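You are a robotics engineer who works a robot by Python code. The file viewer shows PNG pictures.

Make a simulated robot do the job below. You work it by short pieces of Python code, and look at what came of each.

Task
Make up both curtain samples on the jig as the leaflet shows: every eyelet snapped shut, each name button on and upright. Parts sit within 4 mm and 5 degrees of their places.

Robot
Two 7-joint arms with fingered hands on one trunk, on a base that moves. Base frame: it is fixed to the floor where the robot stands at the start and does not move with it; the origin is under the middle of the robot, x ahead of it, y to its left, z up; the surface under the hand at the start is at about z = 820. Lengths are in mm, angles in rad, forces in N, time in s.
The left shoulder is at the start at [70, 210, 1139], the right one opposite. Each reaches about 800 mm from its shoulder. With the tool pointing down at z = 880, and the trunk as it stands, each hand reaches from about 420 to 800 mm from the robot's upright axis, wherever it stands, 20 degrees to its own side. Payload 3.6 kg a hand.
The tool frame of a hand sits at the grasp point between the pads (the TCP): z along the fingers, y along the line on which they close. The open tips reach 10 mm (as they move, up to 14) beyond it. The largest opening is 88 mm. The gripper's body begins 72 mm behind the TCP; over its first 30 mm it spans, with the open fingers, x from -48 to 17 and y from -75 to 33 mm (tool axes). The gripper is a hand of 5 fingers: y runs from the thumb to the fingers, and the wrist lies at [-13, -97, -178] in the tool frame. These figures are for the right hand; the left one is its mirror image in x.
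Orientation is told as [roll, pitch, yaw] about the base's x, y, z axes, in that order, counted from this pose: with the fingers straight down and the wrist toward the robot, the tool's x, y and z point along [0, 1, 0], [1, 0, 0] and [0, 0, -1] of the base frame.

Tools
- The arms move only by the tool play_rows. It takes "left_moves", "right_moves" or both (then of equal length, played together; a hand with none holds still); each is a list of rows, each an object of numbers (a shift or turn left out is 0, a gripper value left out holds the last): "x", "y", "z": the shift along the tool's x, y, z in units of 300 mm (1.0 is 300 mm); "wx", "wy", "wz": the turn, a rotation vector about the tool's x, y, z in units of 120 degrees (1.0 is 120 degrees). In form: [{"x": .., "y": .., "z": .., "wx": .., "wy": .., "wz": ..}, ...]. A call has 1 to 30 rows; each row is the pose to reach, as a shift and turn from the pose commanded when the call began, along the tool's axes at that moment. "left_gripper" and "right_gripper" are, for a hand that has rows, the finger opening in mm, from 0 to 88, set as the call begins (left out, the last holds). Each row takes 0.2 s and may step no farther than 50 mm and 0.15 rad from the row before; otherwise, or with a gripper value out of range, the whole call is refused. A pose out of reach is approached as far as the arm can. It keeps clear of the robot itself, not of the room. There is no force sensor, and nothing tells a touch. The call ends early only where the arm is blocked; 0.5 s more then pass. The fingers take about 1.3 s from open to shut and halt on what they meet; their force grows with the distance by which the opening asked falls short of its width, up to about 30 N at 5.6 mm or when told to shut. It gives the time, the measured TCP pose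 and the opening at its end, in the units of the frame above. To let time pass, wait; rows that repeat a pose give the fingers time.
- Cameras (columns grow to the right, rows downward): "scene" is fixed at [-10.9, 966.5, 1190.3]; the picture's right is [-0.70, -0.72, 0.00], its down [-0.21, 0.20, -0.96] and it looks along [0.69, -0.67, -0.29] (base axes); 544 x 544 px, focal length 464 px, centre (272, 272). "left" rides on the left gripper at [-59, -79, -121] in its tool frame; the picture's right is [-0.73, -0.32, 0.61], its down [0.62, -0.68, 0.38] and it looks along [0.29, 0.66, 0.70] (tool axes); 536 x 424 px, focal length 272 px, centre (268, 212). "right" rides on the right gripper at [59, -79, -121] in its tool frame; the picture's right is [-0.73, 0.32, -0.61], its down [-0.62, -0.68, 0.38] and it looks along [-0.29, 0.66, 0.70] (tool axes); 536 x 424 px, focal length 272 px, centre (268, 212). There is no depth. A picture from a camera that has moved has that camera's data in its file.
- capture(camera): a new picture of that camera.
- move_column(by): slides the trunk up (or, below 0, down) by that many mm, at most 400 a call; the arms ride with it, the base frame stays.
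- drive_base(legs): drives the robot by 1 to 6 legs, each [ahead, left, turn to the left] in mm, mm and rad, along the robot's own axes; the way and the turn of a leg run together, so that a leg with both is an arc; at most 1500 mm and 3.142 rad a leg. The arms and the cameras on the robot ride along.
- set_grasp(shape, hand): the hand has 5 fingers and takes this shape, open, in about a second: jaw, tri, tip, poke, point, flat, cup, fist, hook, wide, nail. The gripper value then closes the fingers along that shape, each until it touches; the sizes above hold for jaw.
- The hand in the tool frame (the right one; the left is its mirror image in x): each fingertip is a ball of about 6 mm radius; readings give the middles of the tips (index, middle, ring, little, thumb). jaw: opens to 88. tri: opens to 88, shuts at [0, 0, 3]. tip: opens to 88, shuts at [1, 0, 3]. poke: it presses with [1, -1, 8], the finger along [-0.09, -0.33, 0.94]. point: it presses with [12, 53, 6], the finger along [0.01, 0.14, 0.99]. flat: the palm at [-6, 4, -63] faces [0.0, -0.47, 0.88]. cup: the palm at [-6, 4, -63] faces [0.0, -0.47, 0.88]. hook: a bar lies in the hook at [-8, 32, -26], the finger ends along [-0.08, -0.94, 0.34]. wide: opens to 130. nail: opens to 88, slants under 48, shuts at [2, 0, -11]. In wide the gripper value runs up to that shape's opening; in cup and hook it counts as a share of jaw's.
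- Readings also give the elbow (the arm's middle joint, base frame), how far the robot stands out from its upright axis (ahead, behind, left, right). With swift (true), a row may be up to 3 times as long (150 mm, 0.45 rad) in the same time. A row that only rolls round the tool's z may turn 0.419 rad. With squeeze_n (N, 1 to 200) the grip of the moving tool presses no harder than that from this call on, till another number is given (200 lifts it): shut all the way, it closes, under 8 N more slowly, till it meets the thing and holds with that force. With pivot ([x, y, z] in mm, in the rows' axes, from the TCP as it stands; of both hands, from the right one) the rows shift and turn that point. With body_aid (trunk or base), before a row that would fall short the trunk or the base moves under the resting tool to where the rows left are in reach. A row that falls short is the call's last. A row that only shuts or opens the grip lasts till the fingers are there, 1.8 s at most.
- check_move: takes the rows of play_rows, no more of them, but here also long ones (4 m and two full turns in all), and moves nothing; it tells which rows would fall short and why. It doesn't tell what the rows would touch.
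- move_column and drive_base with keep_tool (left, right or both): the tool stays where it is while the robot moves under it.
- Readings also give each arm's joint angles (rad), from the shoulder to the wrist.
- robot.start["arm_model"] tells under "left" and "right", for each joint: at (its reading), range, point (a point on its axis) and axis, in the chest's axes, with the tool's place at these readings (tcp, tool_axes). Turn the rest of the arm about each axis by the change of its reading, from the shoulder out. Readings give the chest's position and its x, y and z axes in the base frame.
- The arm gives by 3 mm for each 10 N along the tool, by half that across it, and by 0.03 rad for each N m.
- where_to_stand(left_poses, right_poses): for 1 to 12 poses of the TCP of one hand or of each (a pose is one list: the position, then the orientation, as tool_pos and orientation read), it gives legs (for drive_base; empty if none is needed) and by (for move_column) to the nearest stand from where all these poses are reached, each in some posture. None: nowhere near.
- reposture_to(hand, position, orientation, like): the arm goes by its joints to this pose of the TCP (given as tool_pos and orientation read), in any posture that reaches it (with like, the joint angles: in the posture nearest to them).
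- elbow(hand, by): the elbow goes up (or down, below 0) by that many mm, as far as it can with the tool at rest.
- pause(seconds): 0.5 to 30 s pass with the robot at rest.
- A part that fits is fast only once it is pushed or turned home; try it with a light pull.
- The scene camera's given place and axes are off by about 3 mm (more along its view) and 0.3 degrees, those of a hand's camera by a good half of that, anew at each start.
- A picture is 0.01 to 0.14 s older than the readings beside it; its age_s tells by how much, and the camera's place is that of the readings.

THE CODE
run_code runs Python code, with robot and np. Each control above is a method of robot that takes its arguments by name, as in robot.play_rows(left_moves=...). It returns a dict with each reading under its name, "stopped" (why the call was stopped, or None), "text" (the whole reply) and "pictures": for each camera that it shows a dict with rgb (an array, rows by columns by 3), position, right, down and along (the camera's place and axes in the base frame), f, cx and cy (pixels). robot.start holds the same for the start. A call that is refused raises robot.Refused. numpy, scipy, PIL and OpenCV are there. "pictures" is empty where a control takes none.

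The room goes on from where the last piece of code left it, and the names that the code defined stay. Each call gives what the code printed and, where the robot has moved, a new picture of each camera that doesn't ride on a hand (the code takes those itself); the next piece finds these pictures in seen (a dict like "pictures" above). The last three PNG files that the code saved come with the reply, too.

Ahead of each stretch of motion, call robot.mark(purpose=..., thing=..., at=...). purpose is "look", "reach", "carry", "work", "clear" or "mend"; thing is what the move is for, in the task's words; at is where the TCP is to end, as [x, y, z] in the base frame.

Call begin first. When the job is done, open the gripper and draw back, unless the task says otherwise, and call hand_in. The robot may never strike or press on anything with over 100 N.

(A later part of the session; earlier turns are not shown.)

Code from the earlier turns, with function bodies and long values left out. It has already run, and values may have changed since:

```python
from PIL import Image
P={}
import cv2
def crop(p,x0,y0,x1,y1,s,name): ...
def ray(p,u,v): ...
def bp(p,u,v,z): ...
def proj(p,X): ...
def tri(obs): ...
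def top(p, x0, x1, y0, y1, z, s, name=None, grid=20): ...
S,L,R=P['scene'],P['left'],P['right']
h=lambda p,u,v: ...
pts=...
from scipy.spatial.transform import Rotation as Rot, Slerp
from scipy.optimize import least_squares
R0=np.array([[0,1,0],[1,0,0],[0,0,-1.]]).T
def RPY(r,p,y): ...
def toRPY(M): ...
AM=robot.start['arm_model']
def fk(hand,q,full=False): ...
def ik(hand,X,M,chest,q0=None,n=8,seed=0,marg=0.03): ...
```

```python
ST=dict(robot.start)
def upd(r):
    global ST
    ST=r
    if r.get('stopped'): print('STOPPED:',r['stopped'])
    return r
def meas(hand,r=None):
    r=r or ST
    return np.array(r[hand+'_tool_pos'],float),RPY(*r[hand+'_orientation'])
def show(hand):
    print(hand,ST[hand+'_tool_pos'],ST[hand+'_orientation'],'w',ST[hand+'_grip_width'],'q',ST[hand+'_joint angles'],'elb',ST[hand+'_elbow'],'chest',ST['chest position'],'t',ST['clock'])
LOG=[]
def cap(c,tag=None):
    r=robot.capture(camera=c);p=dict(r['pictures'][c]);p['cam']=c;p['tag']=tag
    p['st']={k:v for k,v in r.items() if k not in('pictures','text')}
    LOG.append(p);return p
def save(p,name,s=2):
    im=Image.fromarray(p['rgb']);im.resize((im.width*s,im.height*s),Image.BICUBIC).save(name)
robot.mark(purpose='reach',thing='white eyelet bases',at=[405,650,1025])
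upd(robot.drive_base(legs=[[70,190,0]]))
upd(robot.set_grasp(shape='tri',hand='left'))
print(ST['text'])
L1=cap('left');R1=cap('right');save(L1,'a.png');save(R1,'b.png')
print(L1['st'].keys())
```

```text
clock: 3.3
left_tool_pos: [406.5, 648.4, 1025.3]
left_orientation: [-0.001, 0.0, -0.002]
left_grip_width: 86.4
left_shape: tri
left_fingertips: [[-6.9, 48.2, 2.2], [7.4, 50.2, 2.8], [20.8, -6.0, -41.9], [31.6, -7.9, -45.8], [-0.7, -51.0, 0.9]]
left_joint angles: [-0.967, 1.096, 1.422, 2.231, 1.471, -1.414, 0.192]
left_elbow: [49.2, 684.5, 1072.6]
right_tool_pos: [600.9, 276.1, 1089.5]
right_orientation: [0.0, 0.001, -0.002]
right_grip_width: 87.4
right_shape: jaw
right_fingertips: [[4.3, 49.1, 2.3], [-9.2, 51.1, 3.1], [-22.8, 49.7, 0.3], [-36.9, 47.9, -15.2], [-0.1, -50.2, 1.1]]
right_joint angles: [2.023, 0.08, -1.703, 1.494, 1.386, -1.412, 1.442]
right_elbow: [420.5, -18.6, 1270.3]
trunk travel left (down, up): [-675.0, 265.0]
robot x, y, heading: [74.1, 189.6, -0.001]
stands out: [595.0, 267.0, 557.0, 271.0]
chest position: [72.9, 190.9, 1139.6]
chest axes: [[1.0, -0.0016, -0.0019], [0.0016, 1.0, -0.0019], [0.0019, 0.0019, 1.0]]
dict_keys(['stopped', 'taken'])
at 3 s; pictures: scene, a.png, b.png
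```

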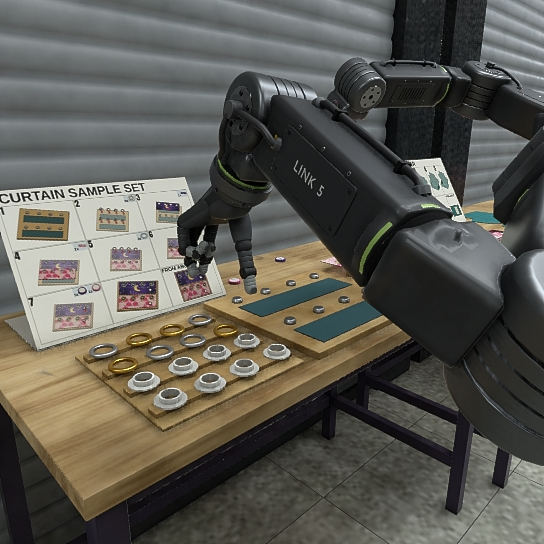

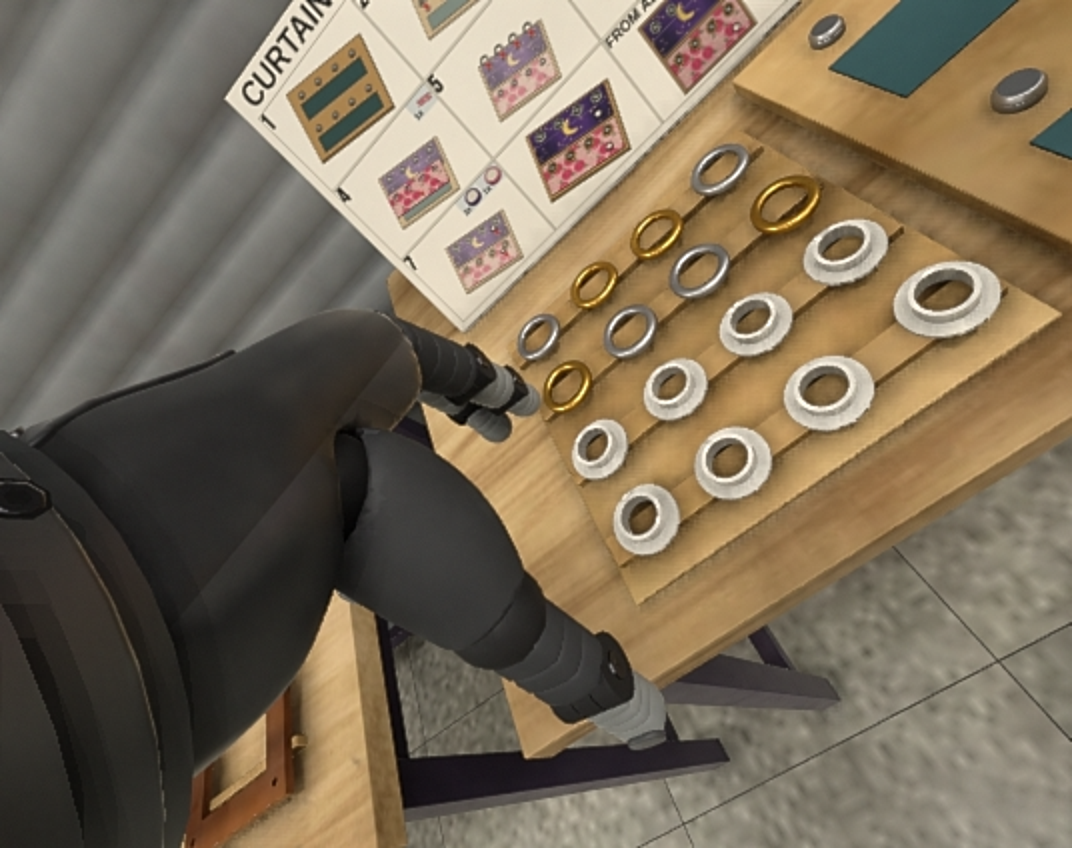

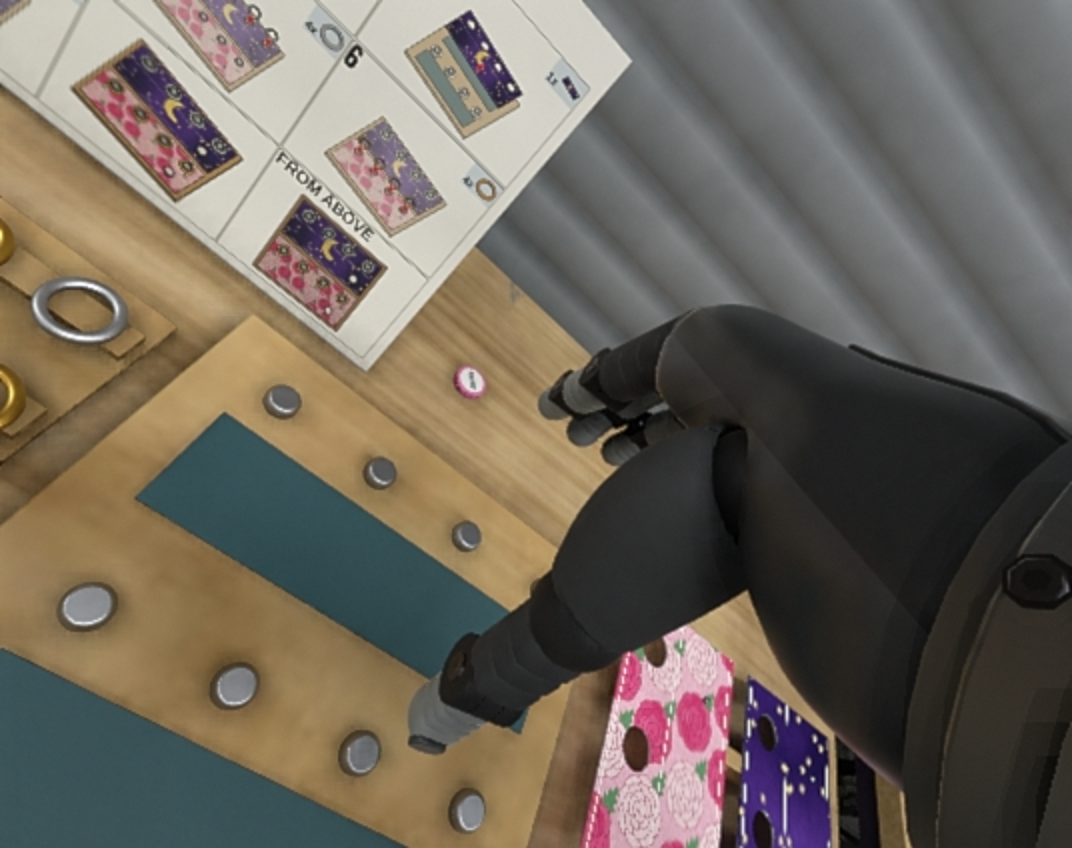

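```python
from scipy.ndimage import map_coordinates, gaussian_filter
from scipy.optimize import minimize
def samp(img,uv): return map_coordinates(img,[uv[...,1]-0.5,uv[...,0]-0.5],order=1,mode='nearest')
def circ(c,r,n=72,a0=0,a1=2*np.pi):
    a=np.linspace(a0,a1,n,endpoint=False);return np.stack([c[0]+r*np.cos(a),c[1]+r*np.sin(a),np.full(n,c[2])],-1)
def chan(p,k):
    key='_'+k
    if key not in p:
        a=p['rgb'].astype(float)
        p[key]={'white':a.min(2),'gray':a.mean(2),'rb':(a[...,0]-a[...,2])/(a.sum(2)+30)*300}[k]
    return p[key]
def fit_rim(p,c,r=13.6):
    g=chan(p,'white')
    def f(x): 
        cc=[x[0],x[1],c[2]]
        return -(samp(g,proj(p,circ(cc,r))).mean()-samp(g,proj(p,circ(cc,r-2.6))).mean())
    best=min(((f([c[0]+i,c[1]+j]),c[0]+i,c[1]+j) for i in range(-8,9) for j in range(-8,9)))
    s=minimize(f,best[1:],method='Nelder-Mead',options=dict(xatol=.02,fatol=.01,initial_simplex=np.array(best[1:])+np.array([[0,0],[.7,0],[0,.7]])))
    return np.array([s.x[0],s.x[1],c[2]]),-s.fun
B0=[(491,470),(488,545),(488,612),(490,679),(559,480),(558,546),(558,612),(558,680)]
BASES=[]
for b in B0:
    obs=[]
    for p in (S,L,L1):
        if p is L and b not in[B0[0],B0[1],B0[4]]: continue
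        c,sc=fit_rim(p,[b[0],b[1],845.]);u=proj(p,c);obs.append((p,u[0],u[1]));print('   ',np.round(c,1),round(sc))
    X,e=tri(obs);print(b,np.round(X,1),e);BASES.append(X)
    if len(obs)==3:print('  hand only',np.round(tri(obs[1:])[0],1))
def overlay(p,curves,box,s,name=None,col=(255,0,0)):
    x0,y0,x1,y1=[int(v) for v in box]
    im=np.array(Image.fromarray(p['rgb']).crop((x0,y0,x1,y1)).resize(((x1-x0)*s,(y1-y0)*s),Image.BICUBIC))
    for C in curves:
        for u in (proj(p,np.atleast_2d(C))-[x0,y0])*s: cv2.circle(im,(int(u[0]),int(u[1])),1,col,-1)
    if name:Image.fromarray(im).save(name)
    return im
cs=[]
for X in BASES: cs+=[circ(X,12.2,40),circ(X,15,40),circ(X-[0,0,10],23,60)]
overlay(L1,cs,(275,95,510,290),6,'a.png');overlay(S,cs,(115,320,300,420),7,'b.png');
```

```text
[490.6 470.3 845. ] 90
    [493.3 472.  845. ] 120
    [494.2 472.6 845. ] 143
(491, 470) [492.3 471.7 845.6] [array([-1.3, -0.4]), array([0.3, 0.2]), array([2.3, 0. ])]
  hand only [494.6 472.3 843.7]
    [487.5 544.6 845. ] 92
    [489.1 546.  845. ] 106
    [490.4 547.3 845. ] 142
(488, 545) [488.6 546.  845.6] [array([-1.2, -0.3]), array([-0.1,  0.1]), array([2. , 0.1])]
  hand only [491.2 547.1 842.8]
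    [487.8 610.4 845. ] 107
    [490.1 613.2 845. ] 146
(488, 612) [487.9 612.1 846.4] [array([-1. , -0.5]), array([1.4, 0.4])]
    [491.9 675.3 845. ] 118
    [493.7 678.  845. ] 128
(490, 679) [491.7 676.6 846.5] [array([-0.8, -0.5]), array([1. , 0.4])]
    [557.3 478.5 845. ] 76
    [559.7 480.8 845. ] 93
    [560.9 481.2 845. ] 131
(559, 480) [558.2 480.5 846.2] [array([-1.2, -0.4]), array([0.1, 0.2]), array([ 1.9, -0. ])]
  hand only [561.3 481.  843.9]
    [557.8 544.5 845. ] 98
    [560.7 547.3 845. ] 126
(558, 546) [557.4 546.7 846.8] [array([-1. , -0.5]), array([1.4, 0.3])]
    [558.1 610.4 845. ] 102
    [560.3 613.4 845. ] 123
(558, 612) [557.2 612.4 847. ] [array([-0.8, -0.5]), array([1.1, 0.4])]
    [559.  678.7 845. ] 114
    [560.6 681.7 845. ] 123
(558, 680) [557.7 680.3 847. ] [array([-0.7, -0.5]), array([0.8, 0.3])]
at 3 s; pictures: a.png, b.png
```

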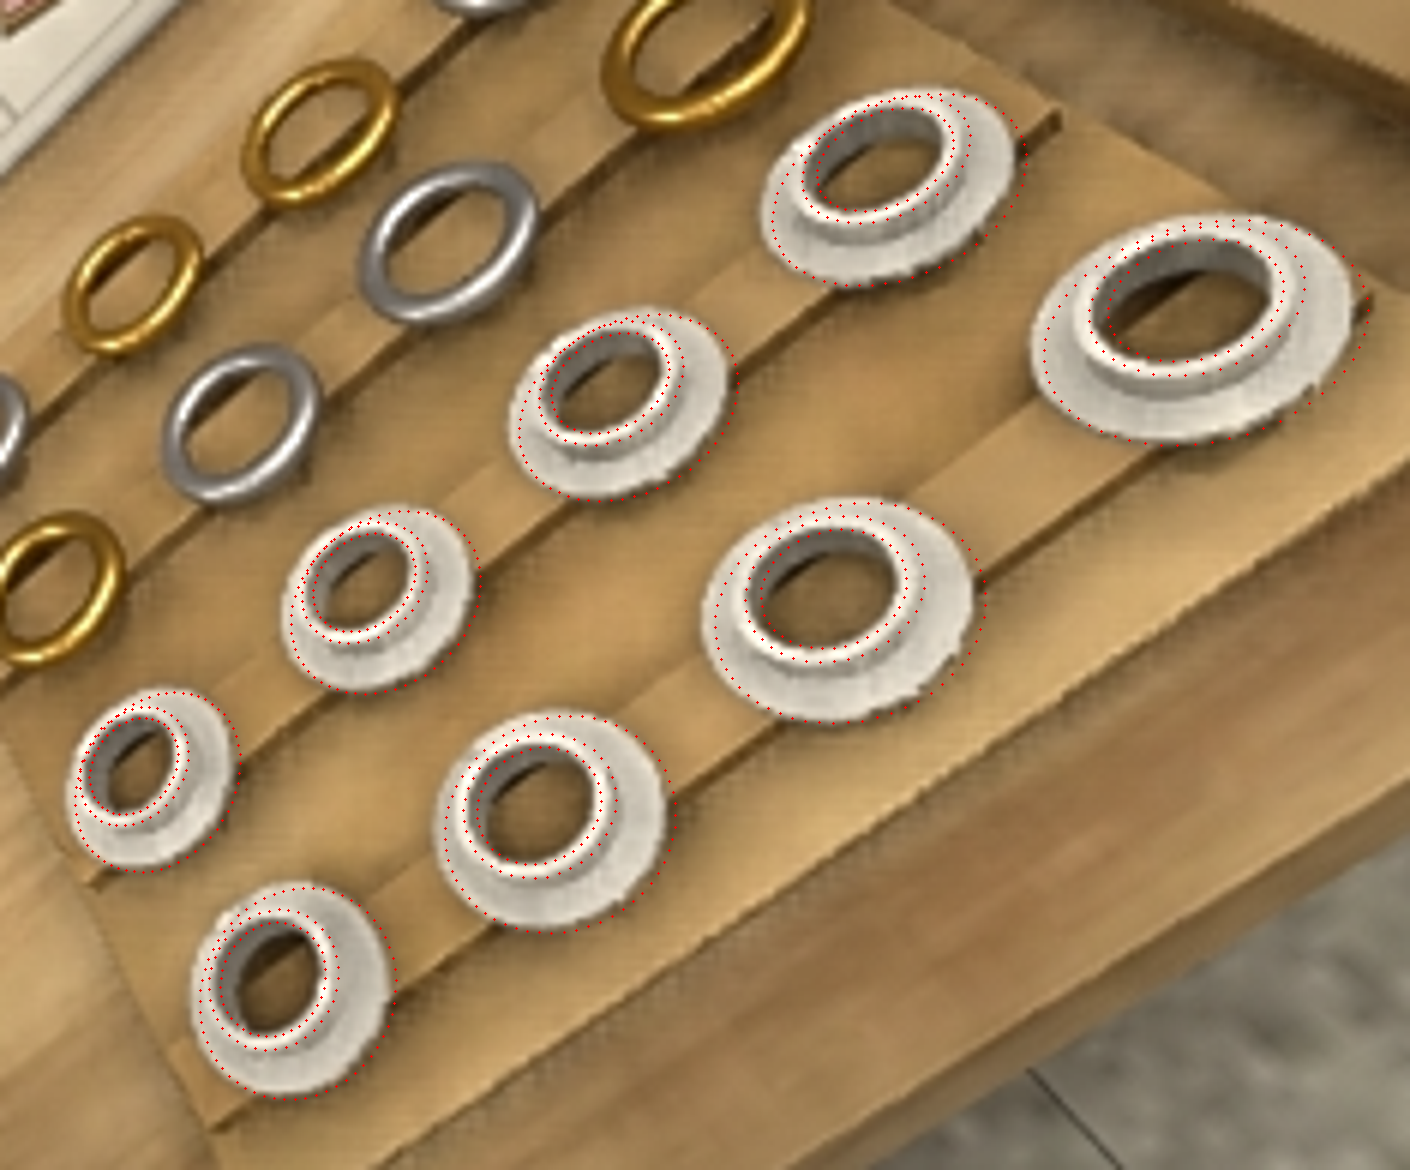

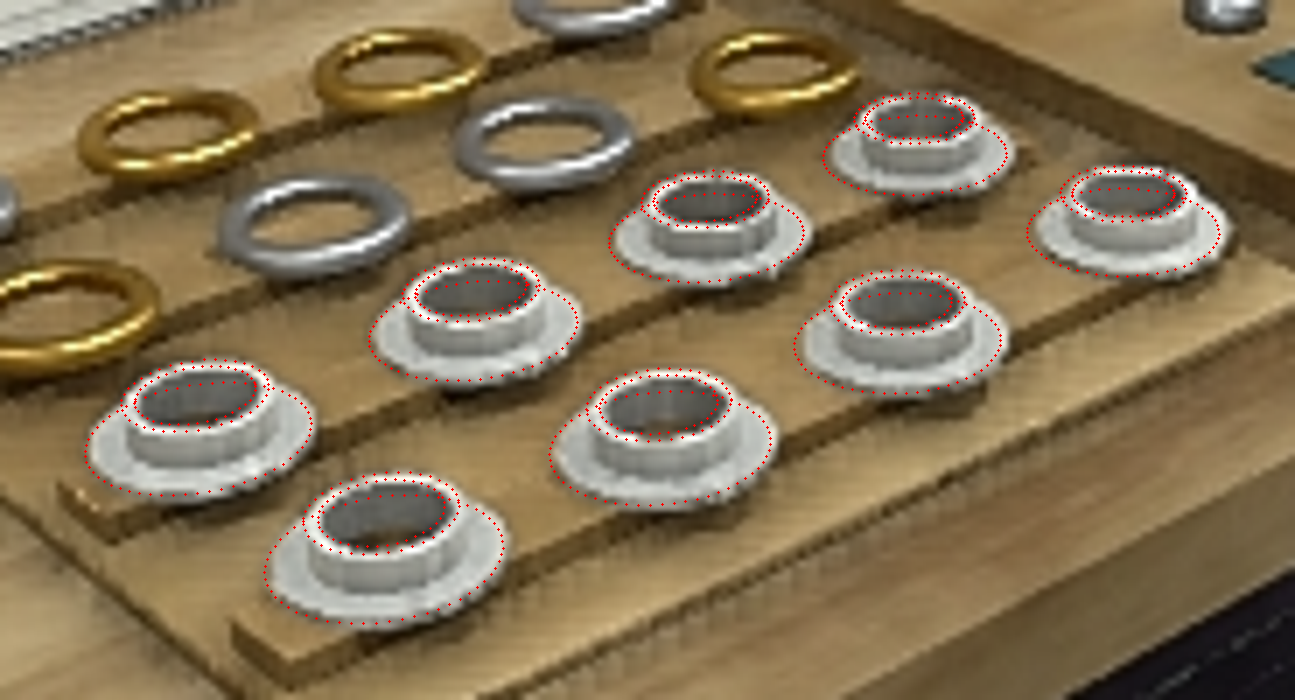

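```python
CMD={h_:(meas(h_)[0],RPY(0,0,-0.0016)) for h_ in('left','right')}
def curve(start,wps,rad=25):
    # dense polyline with rounded corners; wps: list of (X,M)
    Pn=[np.array(start[0],float)]+[np.array(w[0],float) for w in wps]
    Ms=[start[1]]+[w[1] for w in wps]
    seg=[max(np.linalg.norm(Pn[i+1]-Pn[i]),300*Rot.from_matrix(Ms[i].T@Ms[i+1]).magnitude(),1e-3) for i in range(len(wps))]
    s=np.r_[0,np.cumsum(seg)];sl=Slerp(s,Rot.from_matrix(Ms));Pn=np.array(Pn)
    lin=lambda t:np.array([np.interp(t,s,Pn[:,k]) for k in range(3)])
    def pos(t):
        for i in range(1,len(s)-1):
            r=min(rad,seg[i-1]/2,seg[i]/2)
            if abs(t-s[i])<r:
                u=(t-s[i]+r)/(2*r);return (1-u)**2*lin(s[i]-r)+2*u*(1-u)*Pn[i]+u*u*lin(s[i]+r)
        return lin(t)
    return s[-1],lambda t:(pos(t),sl(np.clip(t,0,s[-1])).as_matrix())
def prof(Ltot,v,a,n=None):
    v=min(v,np.sqrt(Ltot*a));T=Ltot/v+v/a
    n=n or max(1,int(np.ceil(T-0.3)));t=np.arange(1,n+1)/n*T;ta=v/a
    return np.where(t<ta,.5*a*t*t,np.where(t>T-ta,Ltot-.5*a*(T-t)**2,v*(t-ta/2)))
def plan(hand,wps,v=42,a=16,rad=25,n=None):
    Lt,f=curve(CMD[hand],wps,rad);return [f(t) for t in prof(Lt,v,a,n)]
def torows(hand,poses):
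    Xc,Mc=CMD[hand];out=[]
    for X,M in poses:
        d=Mc.T@(X-Xc)/300;w=Rot.from_matrix(Mc.T@M).as_rotvec()/(2*np.pi/3)
        out.append(dict(zip(['x','y','z','wx','wy','wz'],[float(k) for k in np.r_[d,w]])))
    return out
def go(left=None,right=None,lg=None,rg=None,v=42,a=16,rad=25,check=False,sq=None,**kw):
    W={k:w for k,w in(('left',left),('right',right)) if w is not None}
    n=max(len(plan(k,w,v,a,rad)) for k,w in W.items())
    PL={k:plan(k,w,v,a,rad,n) for k,w in W.items()}
    args={k+'_moves':torows(k,p) for k,p in PL.items()}
    if check:
        r=robot.check_move(**args);print(r['text']);return r
    if lg is not None:args['left_gripper']=lg
    if rg is not None:args['right_gripper']=rg
    if sq is not None:args['squeeze_n']=sq
    r=upd(robot.play_rows(**args,**kw))
    for k,p in PL.items():
        CMD[k]=p[-1];X,M=meas(k)
        print(k,'n',n,'at',X,'err',np.round(X-p[-1][0],1),np.round(Rot.from_matrix(M@p[-1][1].T).as_rotvec(),3),'w',r[k+'_grip_width'],'t',r['clock'])
    extra=[l for l in r['text'].split('\n') if ':' not in l or 'short' in l]
    if extra:print(extra)
    return r
def grip(hand,w,sq=None):
    args={hand+'_moves':[{'x':0}],hand+'_gripper':w}
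    if sq is not None:args['squeeze_n']=sq
    r=upd(robot.play_rows(**args));print(hand,'w',r[hand+'_grip_width'],r[hand+'_fingertips'],r[hand+'_tool_pos'],'t',r['clock']);return r
D=RPY(0,0,0)
go(left=[((494,472,895),D)],right=[((540,-220,1060),D)],check=True)
```

```text
every row is in reach
left fingertips at the last pose, as now bent (base frame): [[542.0, 463.0, 894.0], [543.0, 477.0, 893.0], [486.0, 491.0, 938.0], [485.0, 501.0, 943.0], [443.0, 470.0, 895.0]]
right fingertips at the last pose, as now bent (base frame): [[588.0, -215.0, 1059.0], [589.0, -229.0, 1058.0], [589.0, -243.0, 1061.0], [587.0, -256.0, 1077.0], [489.0, -220.0, 1060.0]]
at 3 s; pictures: scene
```

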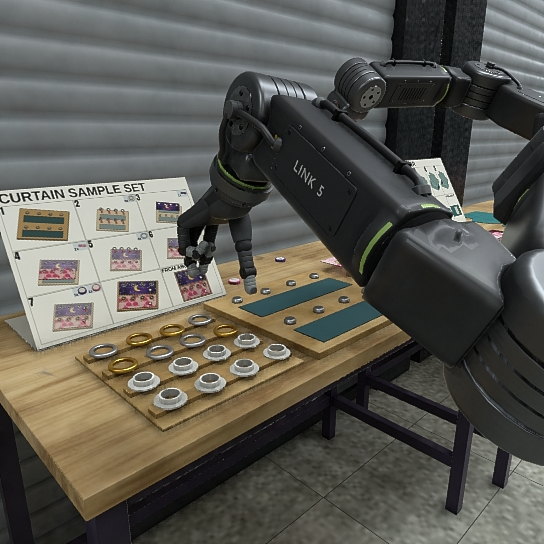

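```python
robot.mark(purpose='reach',thing='first white eyelet base',at=[494,472,885])
go(left=[((494,472,885),D)],right=[((540,-220,1060),D)],lg=44)
show('left');show('right');print(ST['left_fingertips'])
L2=cap('left');R2=cap('right');save(L2,'a.png');save(R2,'b.png');print({k:v for k,v in L2.items() if k!='rgb'})
```

```text
left n 15 at [491.  470.8 885.4] err [-3.  -1.2  0.4] [-0.001  0.    -0.002] w 43.2 t 7.8
right n 15 at [ 539.1 -219.8 1061.2] err [-0.9  0.2  1.2] [ 0.001  0.001 -0.002] w 87.9 t 7.8
left [491.0, 470.8, 885.4] [-0.001, 0.0, -0.002] w 43.2 q [-0.885, 1.808, 0.51, 2.375, 0.71, -0.929, 1.34] elb [224.7, 695.6, 1173.1] chest [73.1, 188.3, 1140.6] t 7.8
right [539.1, -219.8, 1061.2] [0.001, 0.001, -0.002] w 87.9 q [2.428, 1.531, -2.124, 1.967, 1.442, -1.253, 0.456] elb [173.6, -327.2, 1156.6] chest [73.1, 188.3, 1140.6] t 7.8
[[-6.3, 27.8, 3.7], [6.5, 28.0, 3.2], [20.7, -5.7, -46.0], [30.1, -6.8, -51.8], [0.1, -28.6, 2.7]]
{'position': array([ 414.5,  411.4, 1007.3]), 'right': array([-0.3255, -0.7255, -0.6063]), 'down': array([-0.6795,  0.6254, -0.3836]), 'along': array([ 0.6575,  0.2872, -0.6966]), 'f': 272.1, 'cx': 268.0, 'cy': 212.0, 'age_s': 0.025, 'cam': 'left', 'tag': None, 'st': {'stopped': None, 'taken': ''}}
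at 8 s; pictures: scene, a.png, b.png
```

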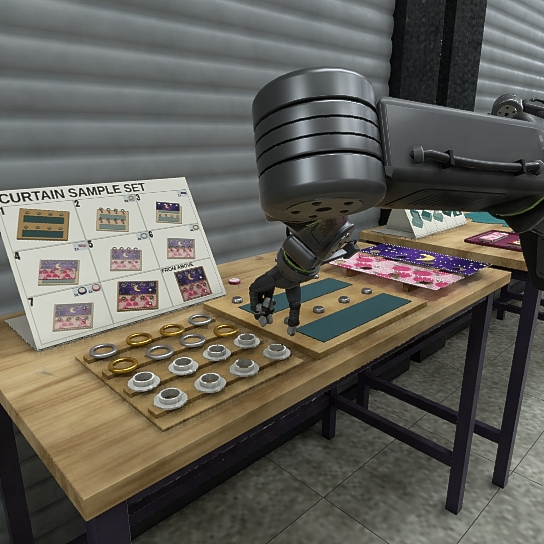

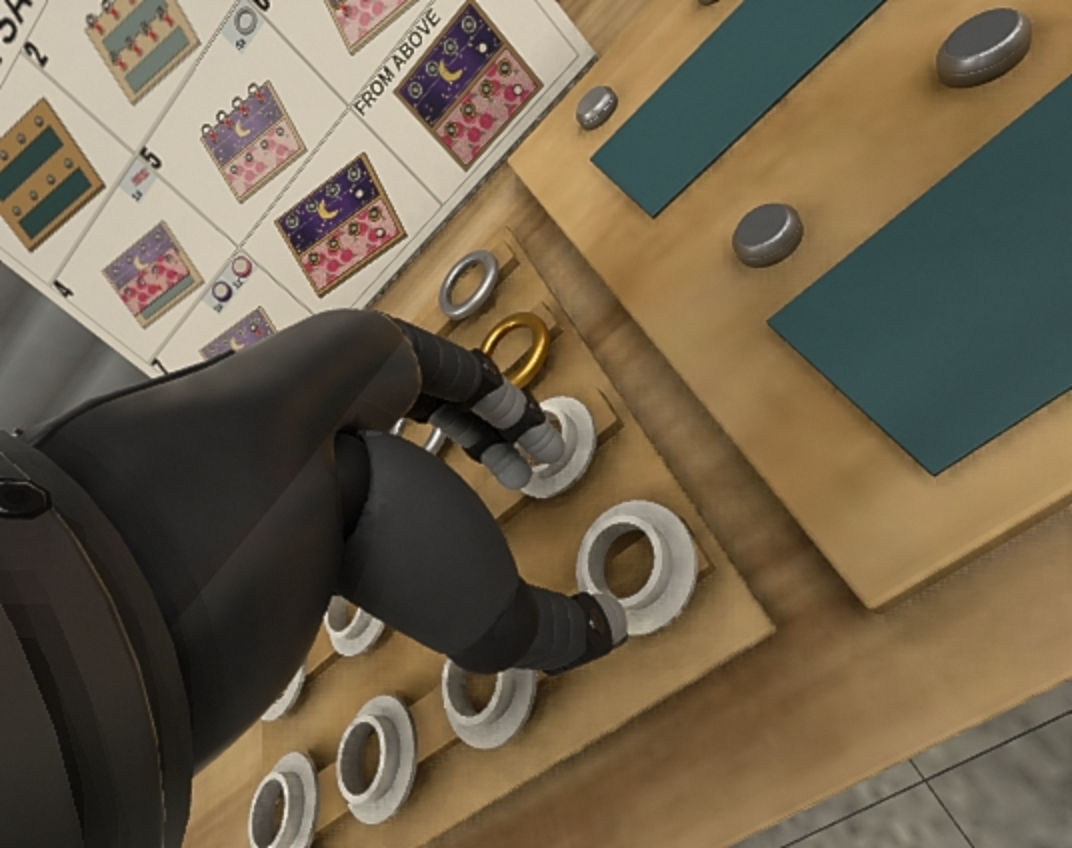

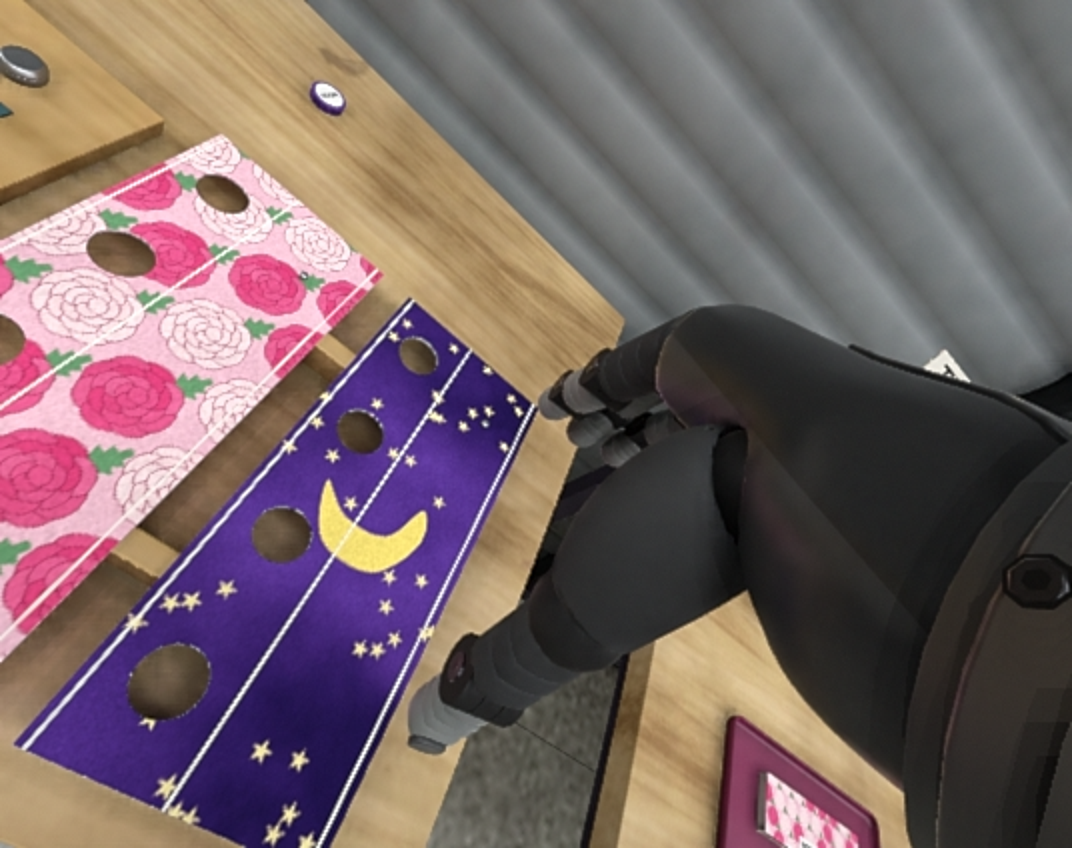

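```python
for i in range(3):
    p=cap('left');print(p['position'],p['along'],p['age_s'],np.abs(p['rgb'].astype(int)-L2['rgb']).mean())
for k,b in((0,(494,472)),(1,(491,547)),(2,(490,613))):
    obs=[]
    for p in (L,L1,L2):
        if p is L and k==2: continue
        c,sc=fit_rim(p,[b[0],b[1],844.]);u=proj(p,c);obs.append((p,u[0],u[1]));print('   ',np.round(c,1),round(sc))
    print(tri(obs))
crop(L2,230,170,370,350,7,'a.png')
top(R2,400,820,-420,60,852,2.5,'b.png',20);
crop(R2,100,80,290,240,7,'c.png')
```

```text
[ 414.5  411.4 1007.3] [ 0.6575  0.2872 -0.6966] 0.025 3.9011516708908287
[ 414.5  411.4 1007.3] [ 0.6575  0.2872 -0.6966] 0.025 8.269615953252606
[ 414.5  411.4 1007.3] [ 0.6575  0.2872 -0.6966] 0.025 9.575099150474045
    [494.1 472.2 844. ] 120
    [494.7 472.2 844. ] 141
    [495.3 472.4 844. ] 106
(array([494.88682562, 472.28162826, 843.72082299]), [array([-0.2, -0.3]), array([-0.1,  0.1]), array([0.5, 0.5])])
    [489.9 546.5 844. ] 105
    [490.9 547.1 844. ] 141
    [491.1 546.9 844. ] 65
(array([491.03879957, 547.07865951, 843.35925448]), [array([-0.3, -0.2]), array([0.1, 0.2]), array([0.4, 0.2])])
    [490.6 613.2 844. ] 145
    [491.3 612.2 844. ] 125
(array([491.46044887, 613.30654797, 842.99018665]), [array([-0.1, -0.2]), array([0.2, 0.3])])
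at 8 s; pictures: a.png, b.png, c.png
```

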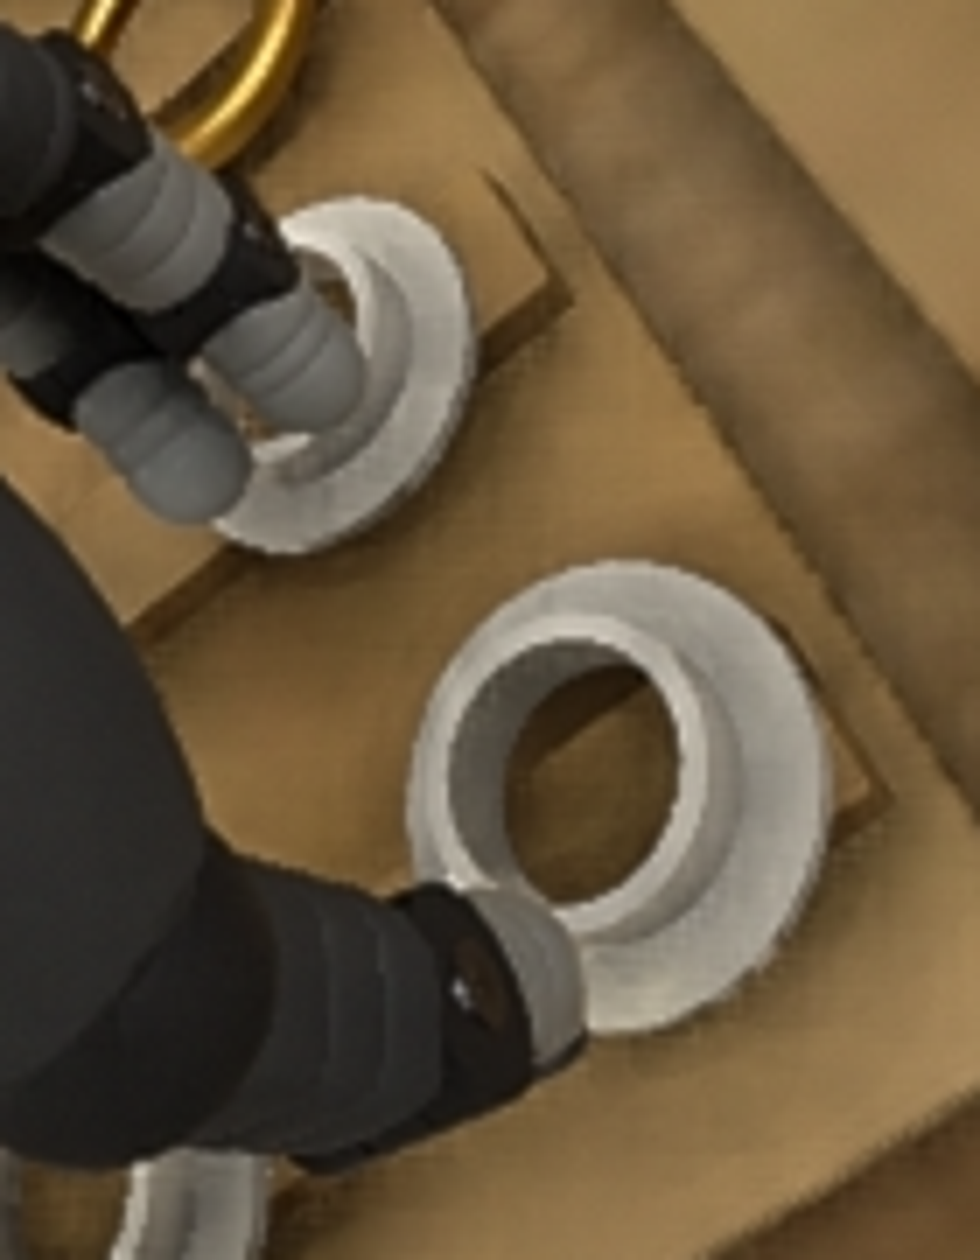

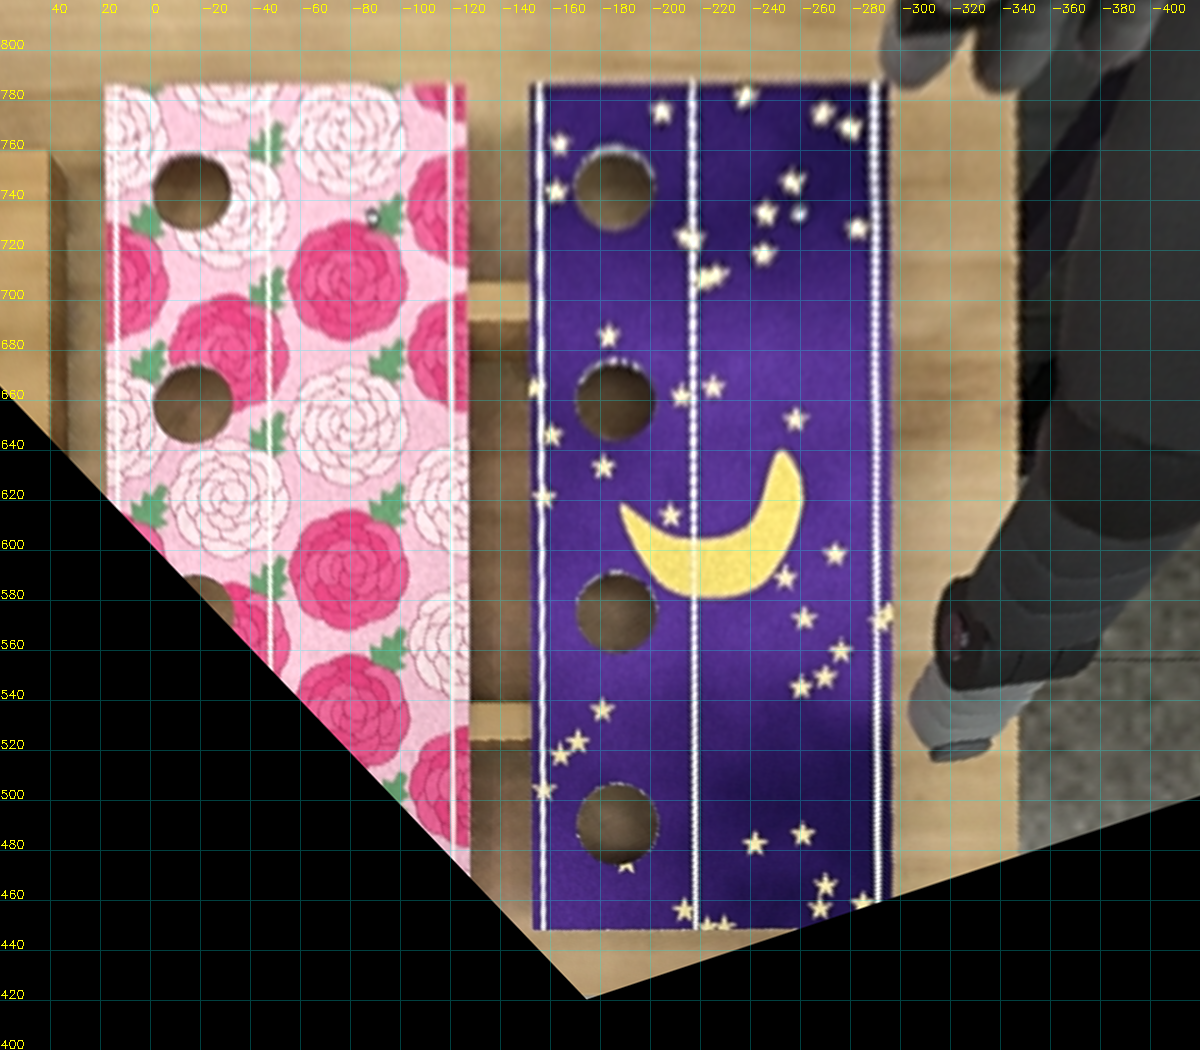

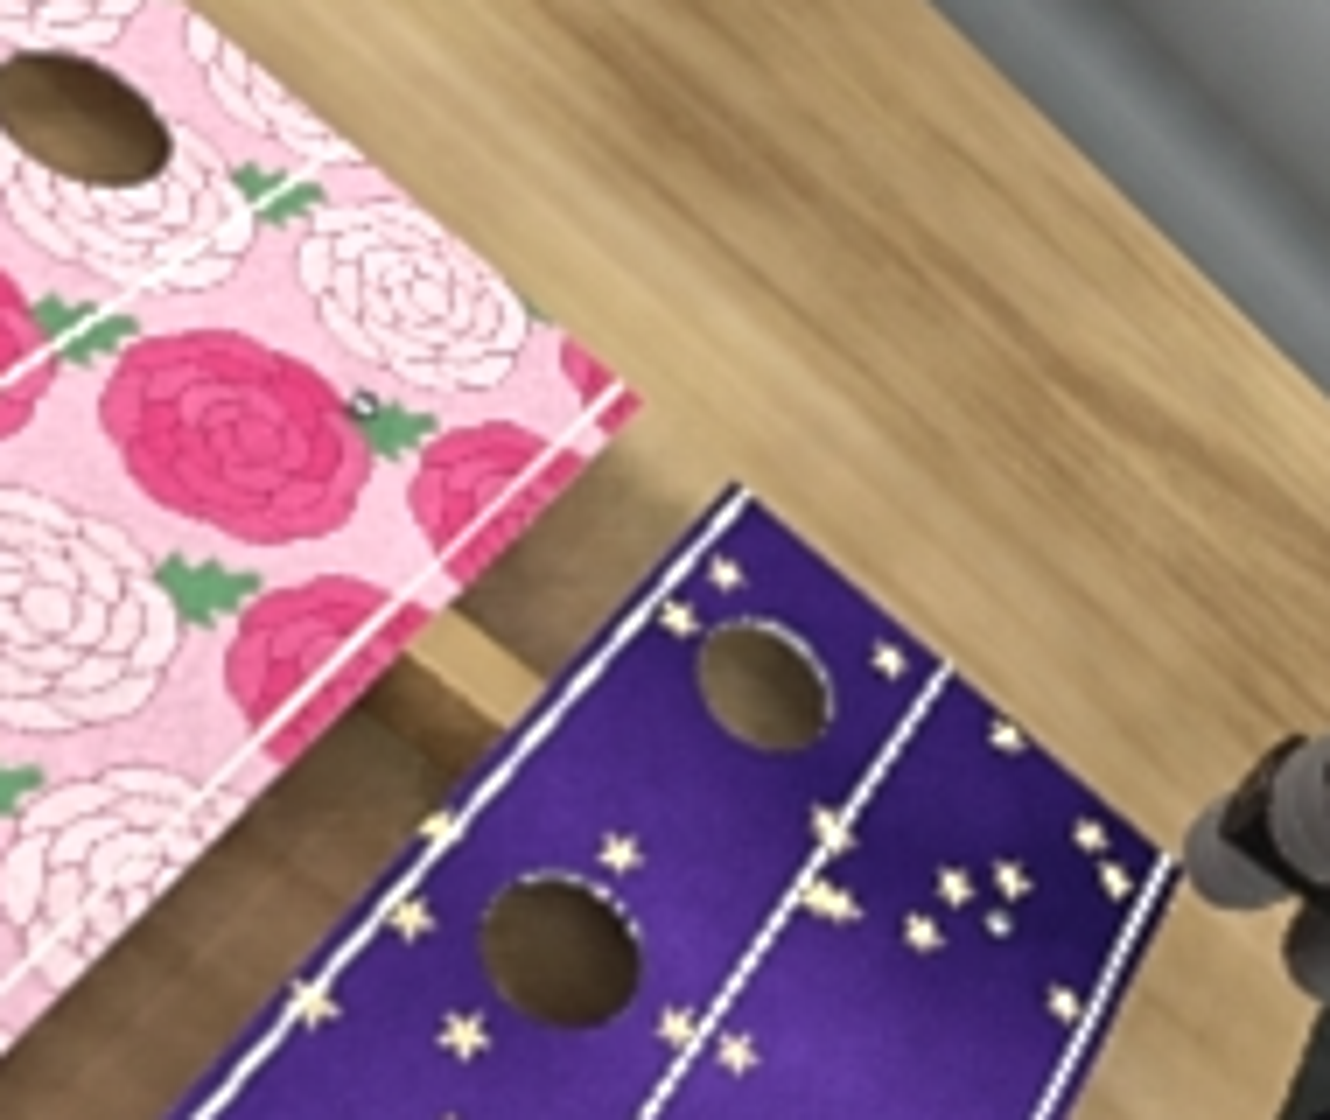

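```python
CO={'left':np.array([-59,-79,-121.]),'right':np.array([59,-79,-121.])}
def camR(p):
    M=np.array([p['right'],p['down'],p['along']]).T;u,_,vt=np.linalg.svd(M);return u@vt
RC={'left':RPY(*robot.start['left_orientation']).T@camR(L),'right':RPY(*robot.start['right_orientation']).T@camR(R)}
print(RC)
def tcp_of(p):
    h_=p['cam'];M=camR(p)@RC[h_].T;return p['position']-M@CO[h_],M
L['cam']='left';R['cam']='right'
for p in(L,L1,L2,R,R1,R2):X,M=tcp_of(p);print(np.round(X,1),np.round(toRPY(M),4))
def ball(p,c,r=6,n=30):
    d=c-p['position'];d/=np.linalg.norm(d);a=np.cross(d,[0,0,1.]);a/=np.linalg.norm(a);b=np.cross(d,a)
    t=np.linspace(0,2*np.pi,n,endpoint=False)[:,None];return c+r*(a*np.cos(t)+b*np.sin(t))
X=np.array([495.1,472.4,843.7]);T,M=tcp_of(L2)
cs=[circ(X,12.2,40),circ(X,15,40),circ(X-[0,0,8],15,40),circ(X-[0,0,9],23,60)]+[ball(L2,T+M@np.array(f)) for f in ST['left_fingertips']]
overlay(L2,cs,(230,200,360,330),10,'a.png');
cs=[]
for c in [(566,362,843.5),(566,278,843.5)]:
    cs+=[circ(np.array(c),9.5,40),circ(np.array(c)-[0,0,2],11.5,40),circ(np.array(c)-[0,0,8],11.5,40)]
overlay(L2,cs,(350,0,530,150),7,'b.png');
```

```text
{'left': array([[-0.7278326 ,  0.62137591,  0.2900891 ],
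       [-0.32170112, -0.68297103,  0.65578881],
       [ 0.60561381,  0.38398249,  0.69698591]]), 'right': array([[-0.72611957, -0.62339819, -0.29004321],
       [ 0.32306366, -0.6817093 ,  0.65643149],
       [-0.60694336,  0.38294533,  0.69639977]])}
[ 335.4  459.7 1025.6] [-0.001  0.    -0.001]
[ 407.1  648.5 1026.3] [ 0.0003  0.0008 -0.0037]
[493.8 470.1 886.4] [ 0.0009 -0.0002 -0.0054]
[ 531.7   89.7 1089. ] [-0.    -0.001 -0.001]
[ 601.8  276.6 1087.9] [-0.0019  0.0033 -0.0011]
[ 539.3 -220.7 1060.9] [-0.0022  0.0008 -0.0008]
at 8 s; pictures: a.png, b.png
```

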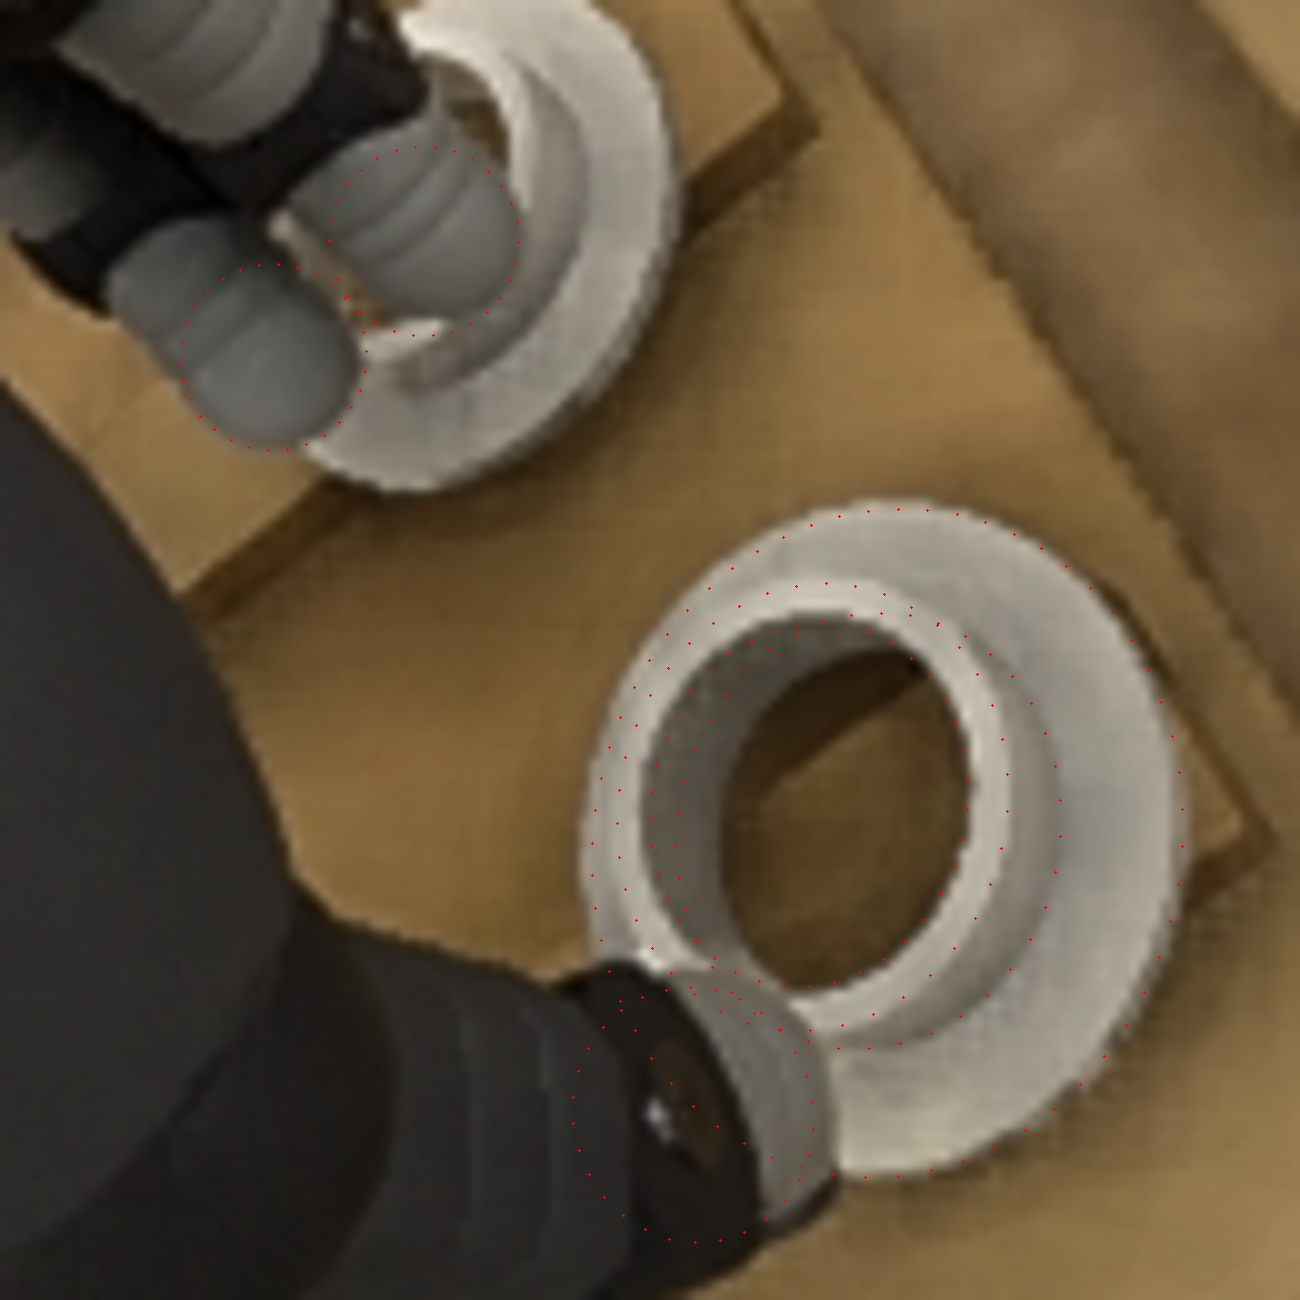

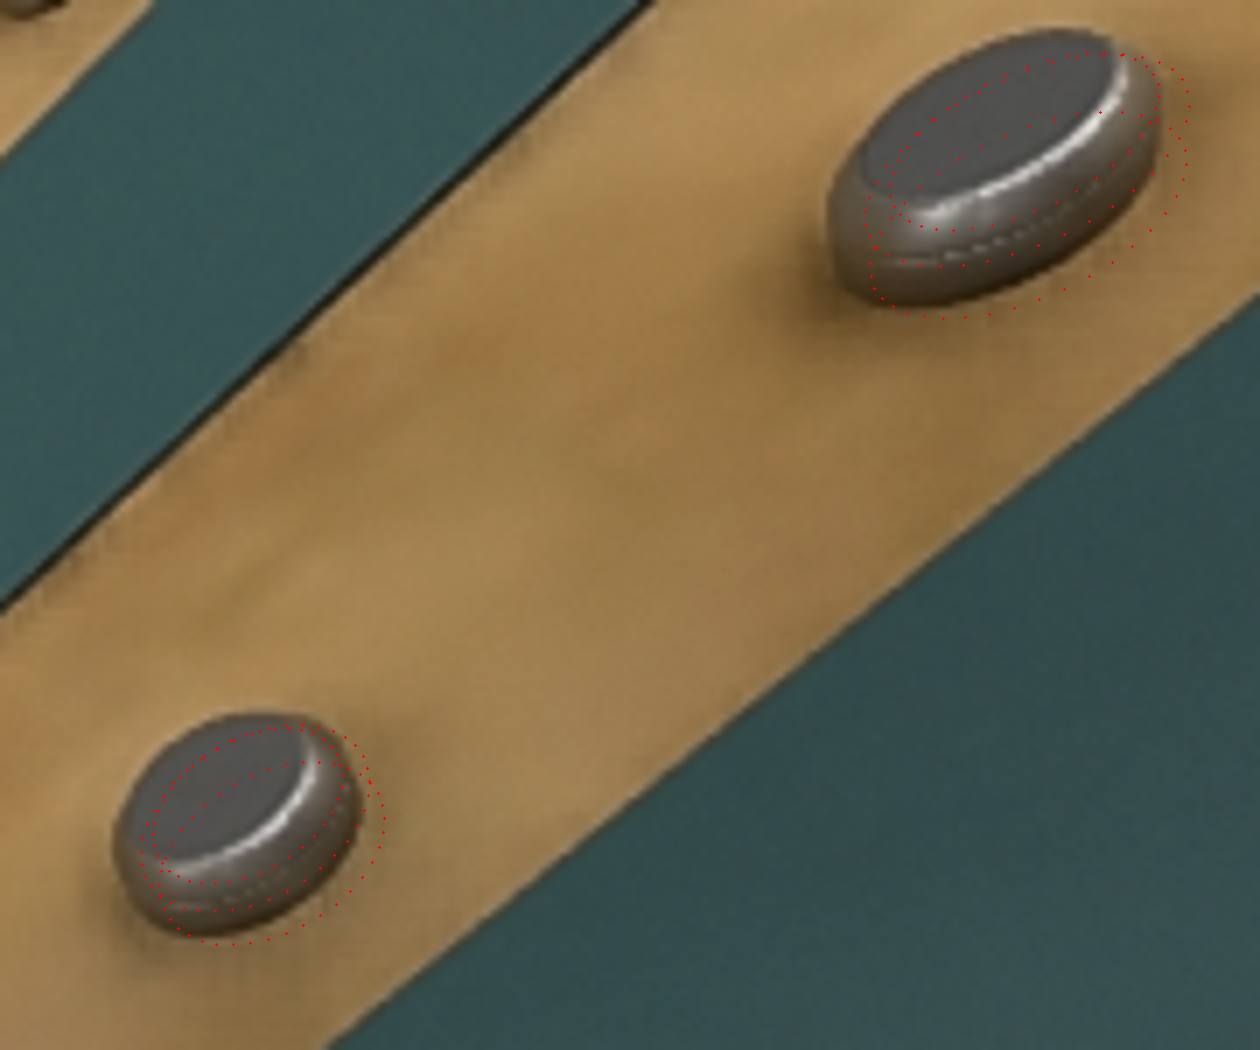

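```python
def rel(hand,d,M=None): return (CMD[hand][0]+np.array(d,float),CMD[hand][1] if M is None else M)
go(left=[rel('left',(1.5,2.0,-40.8))],v=20,a=10)
grip('left',0,sq=12)
L3=cap('left');crop(L3,200,170,360,330,7,'a.png');print(tcp_of(L3)[0])
go(left=[rel('left',(0,0,45)),((724,111,895),RPY(0,0,-0.3))],check=True)
```

```text
left n 4 at [494.  472.5 844.2] err [-1.5 -1.5  0. ] [-0.001  0.    -0.002] w 43.2 t 9.1
left w 29.4 [[-7.5, 17.9, 4.2], [7.0, 21.3, 2.5], [21.3, -5.3, -46.8], [31.6, -7.4, -52.2], [0.2, -23.5, 2.3]] [494.1, 472.3, 844.7] t 10.2
[496.63455552 471.37989192 846.16697677]
left hand would fall short: row 8, 9, 10, 11, 12, 13, 14 (row 8: joint 1, 2 at its end (1 is at the shoulder); short by 33.0 mm and 0.017 rad; another posture of the arm reaches the last pose; with body_aid the robot looks for a place from which the rows are in reach)
left fingertips at the last pose, as now bent (base frame): [[738.0, 97.0, 892.0], [745.0, 110.0, 893.0], [723.0, 131.0, 943.0], [725.0, 140.0, 948.0], [701.0, 116.0, 894.0]]
at 10 s; pictures: scene, a.png
```

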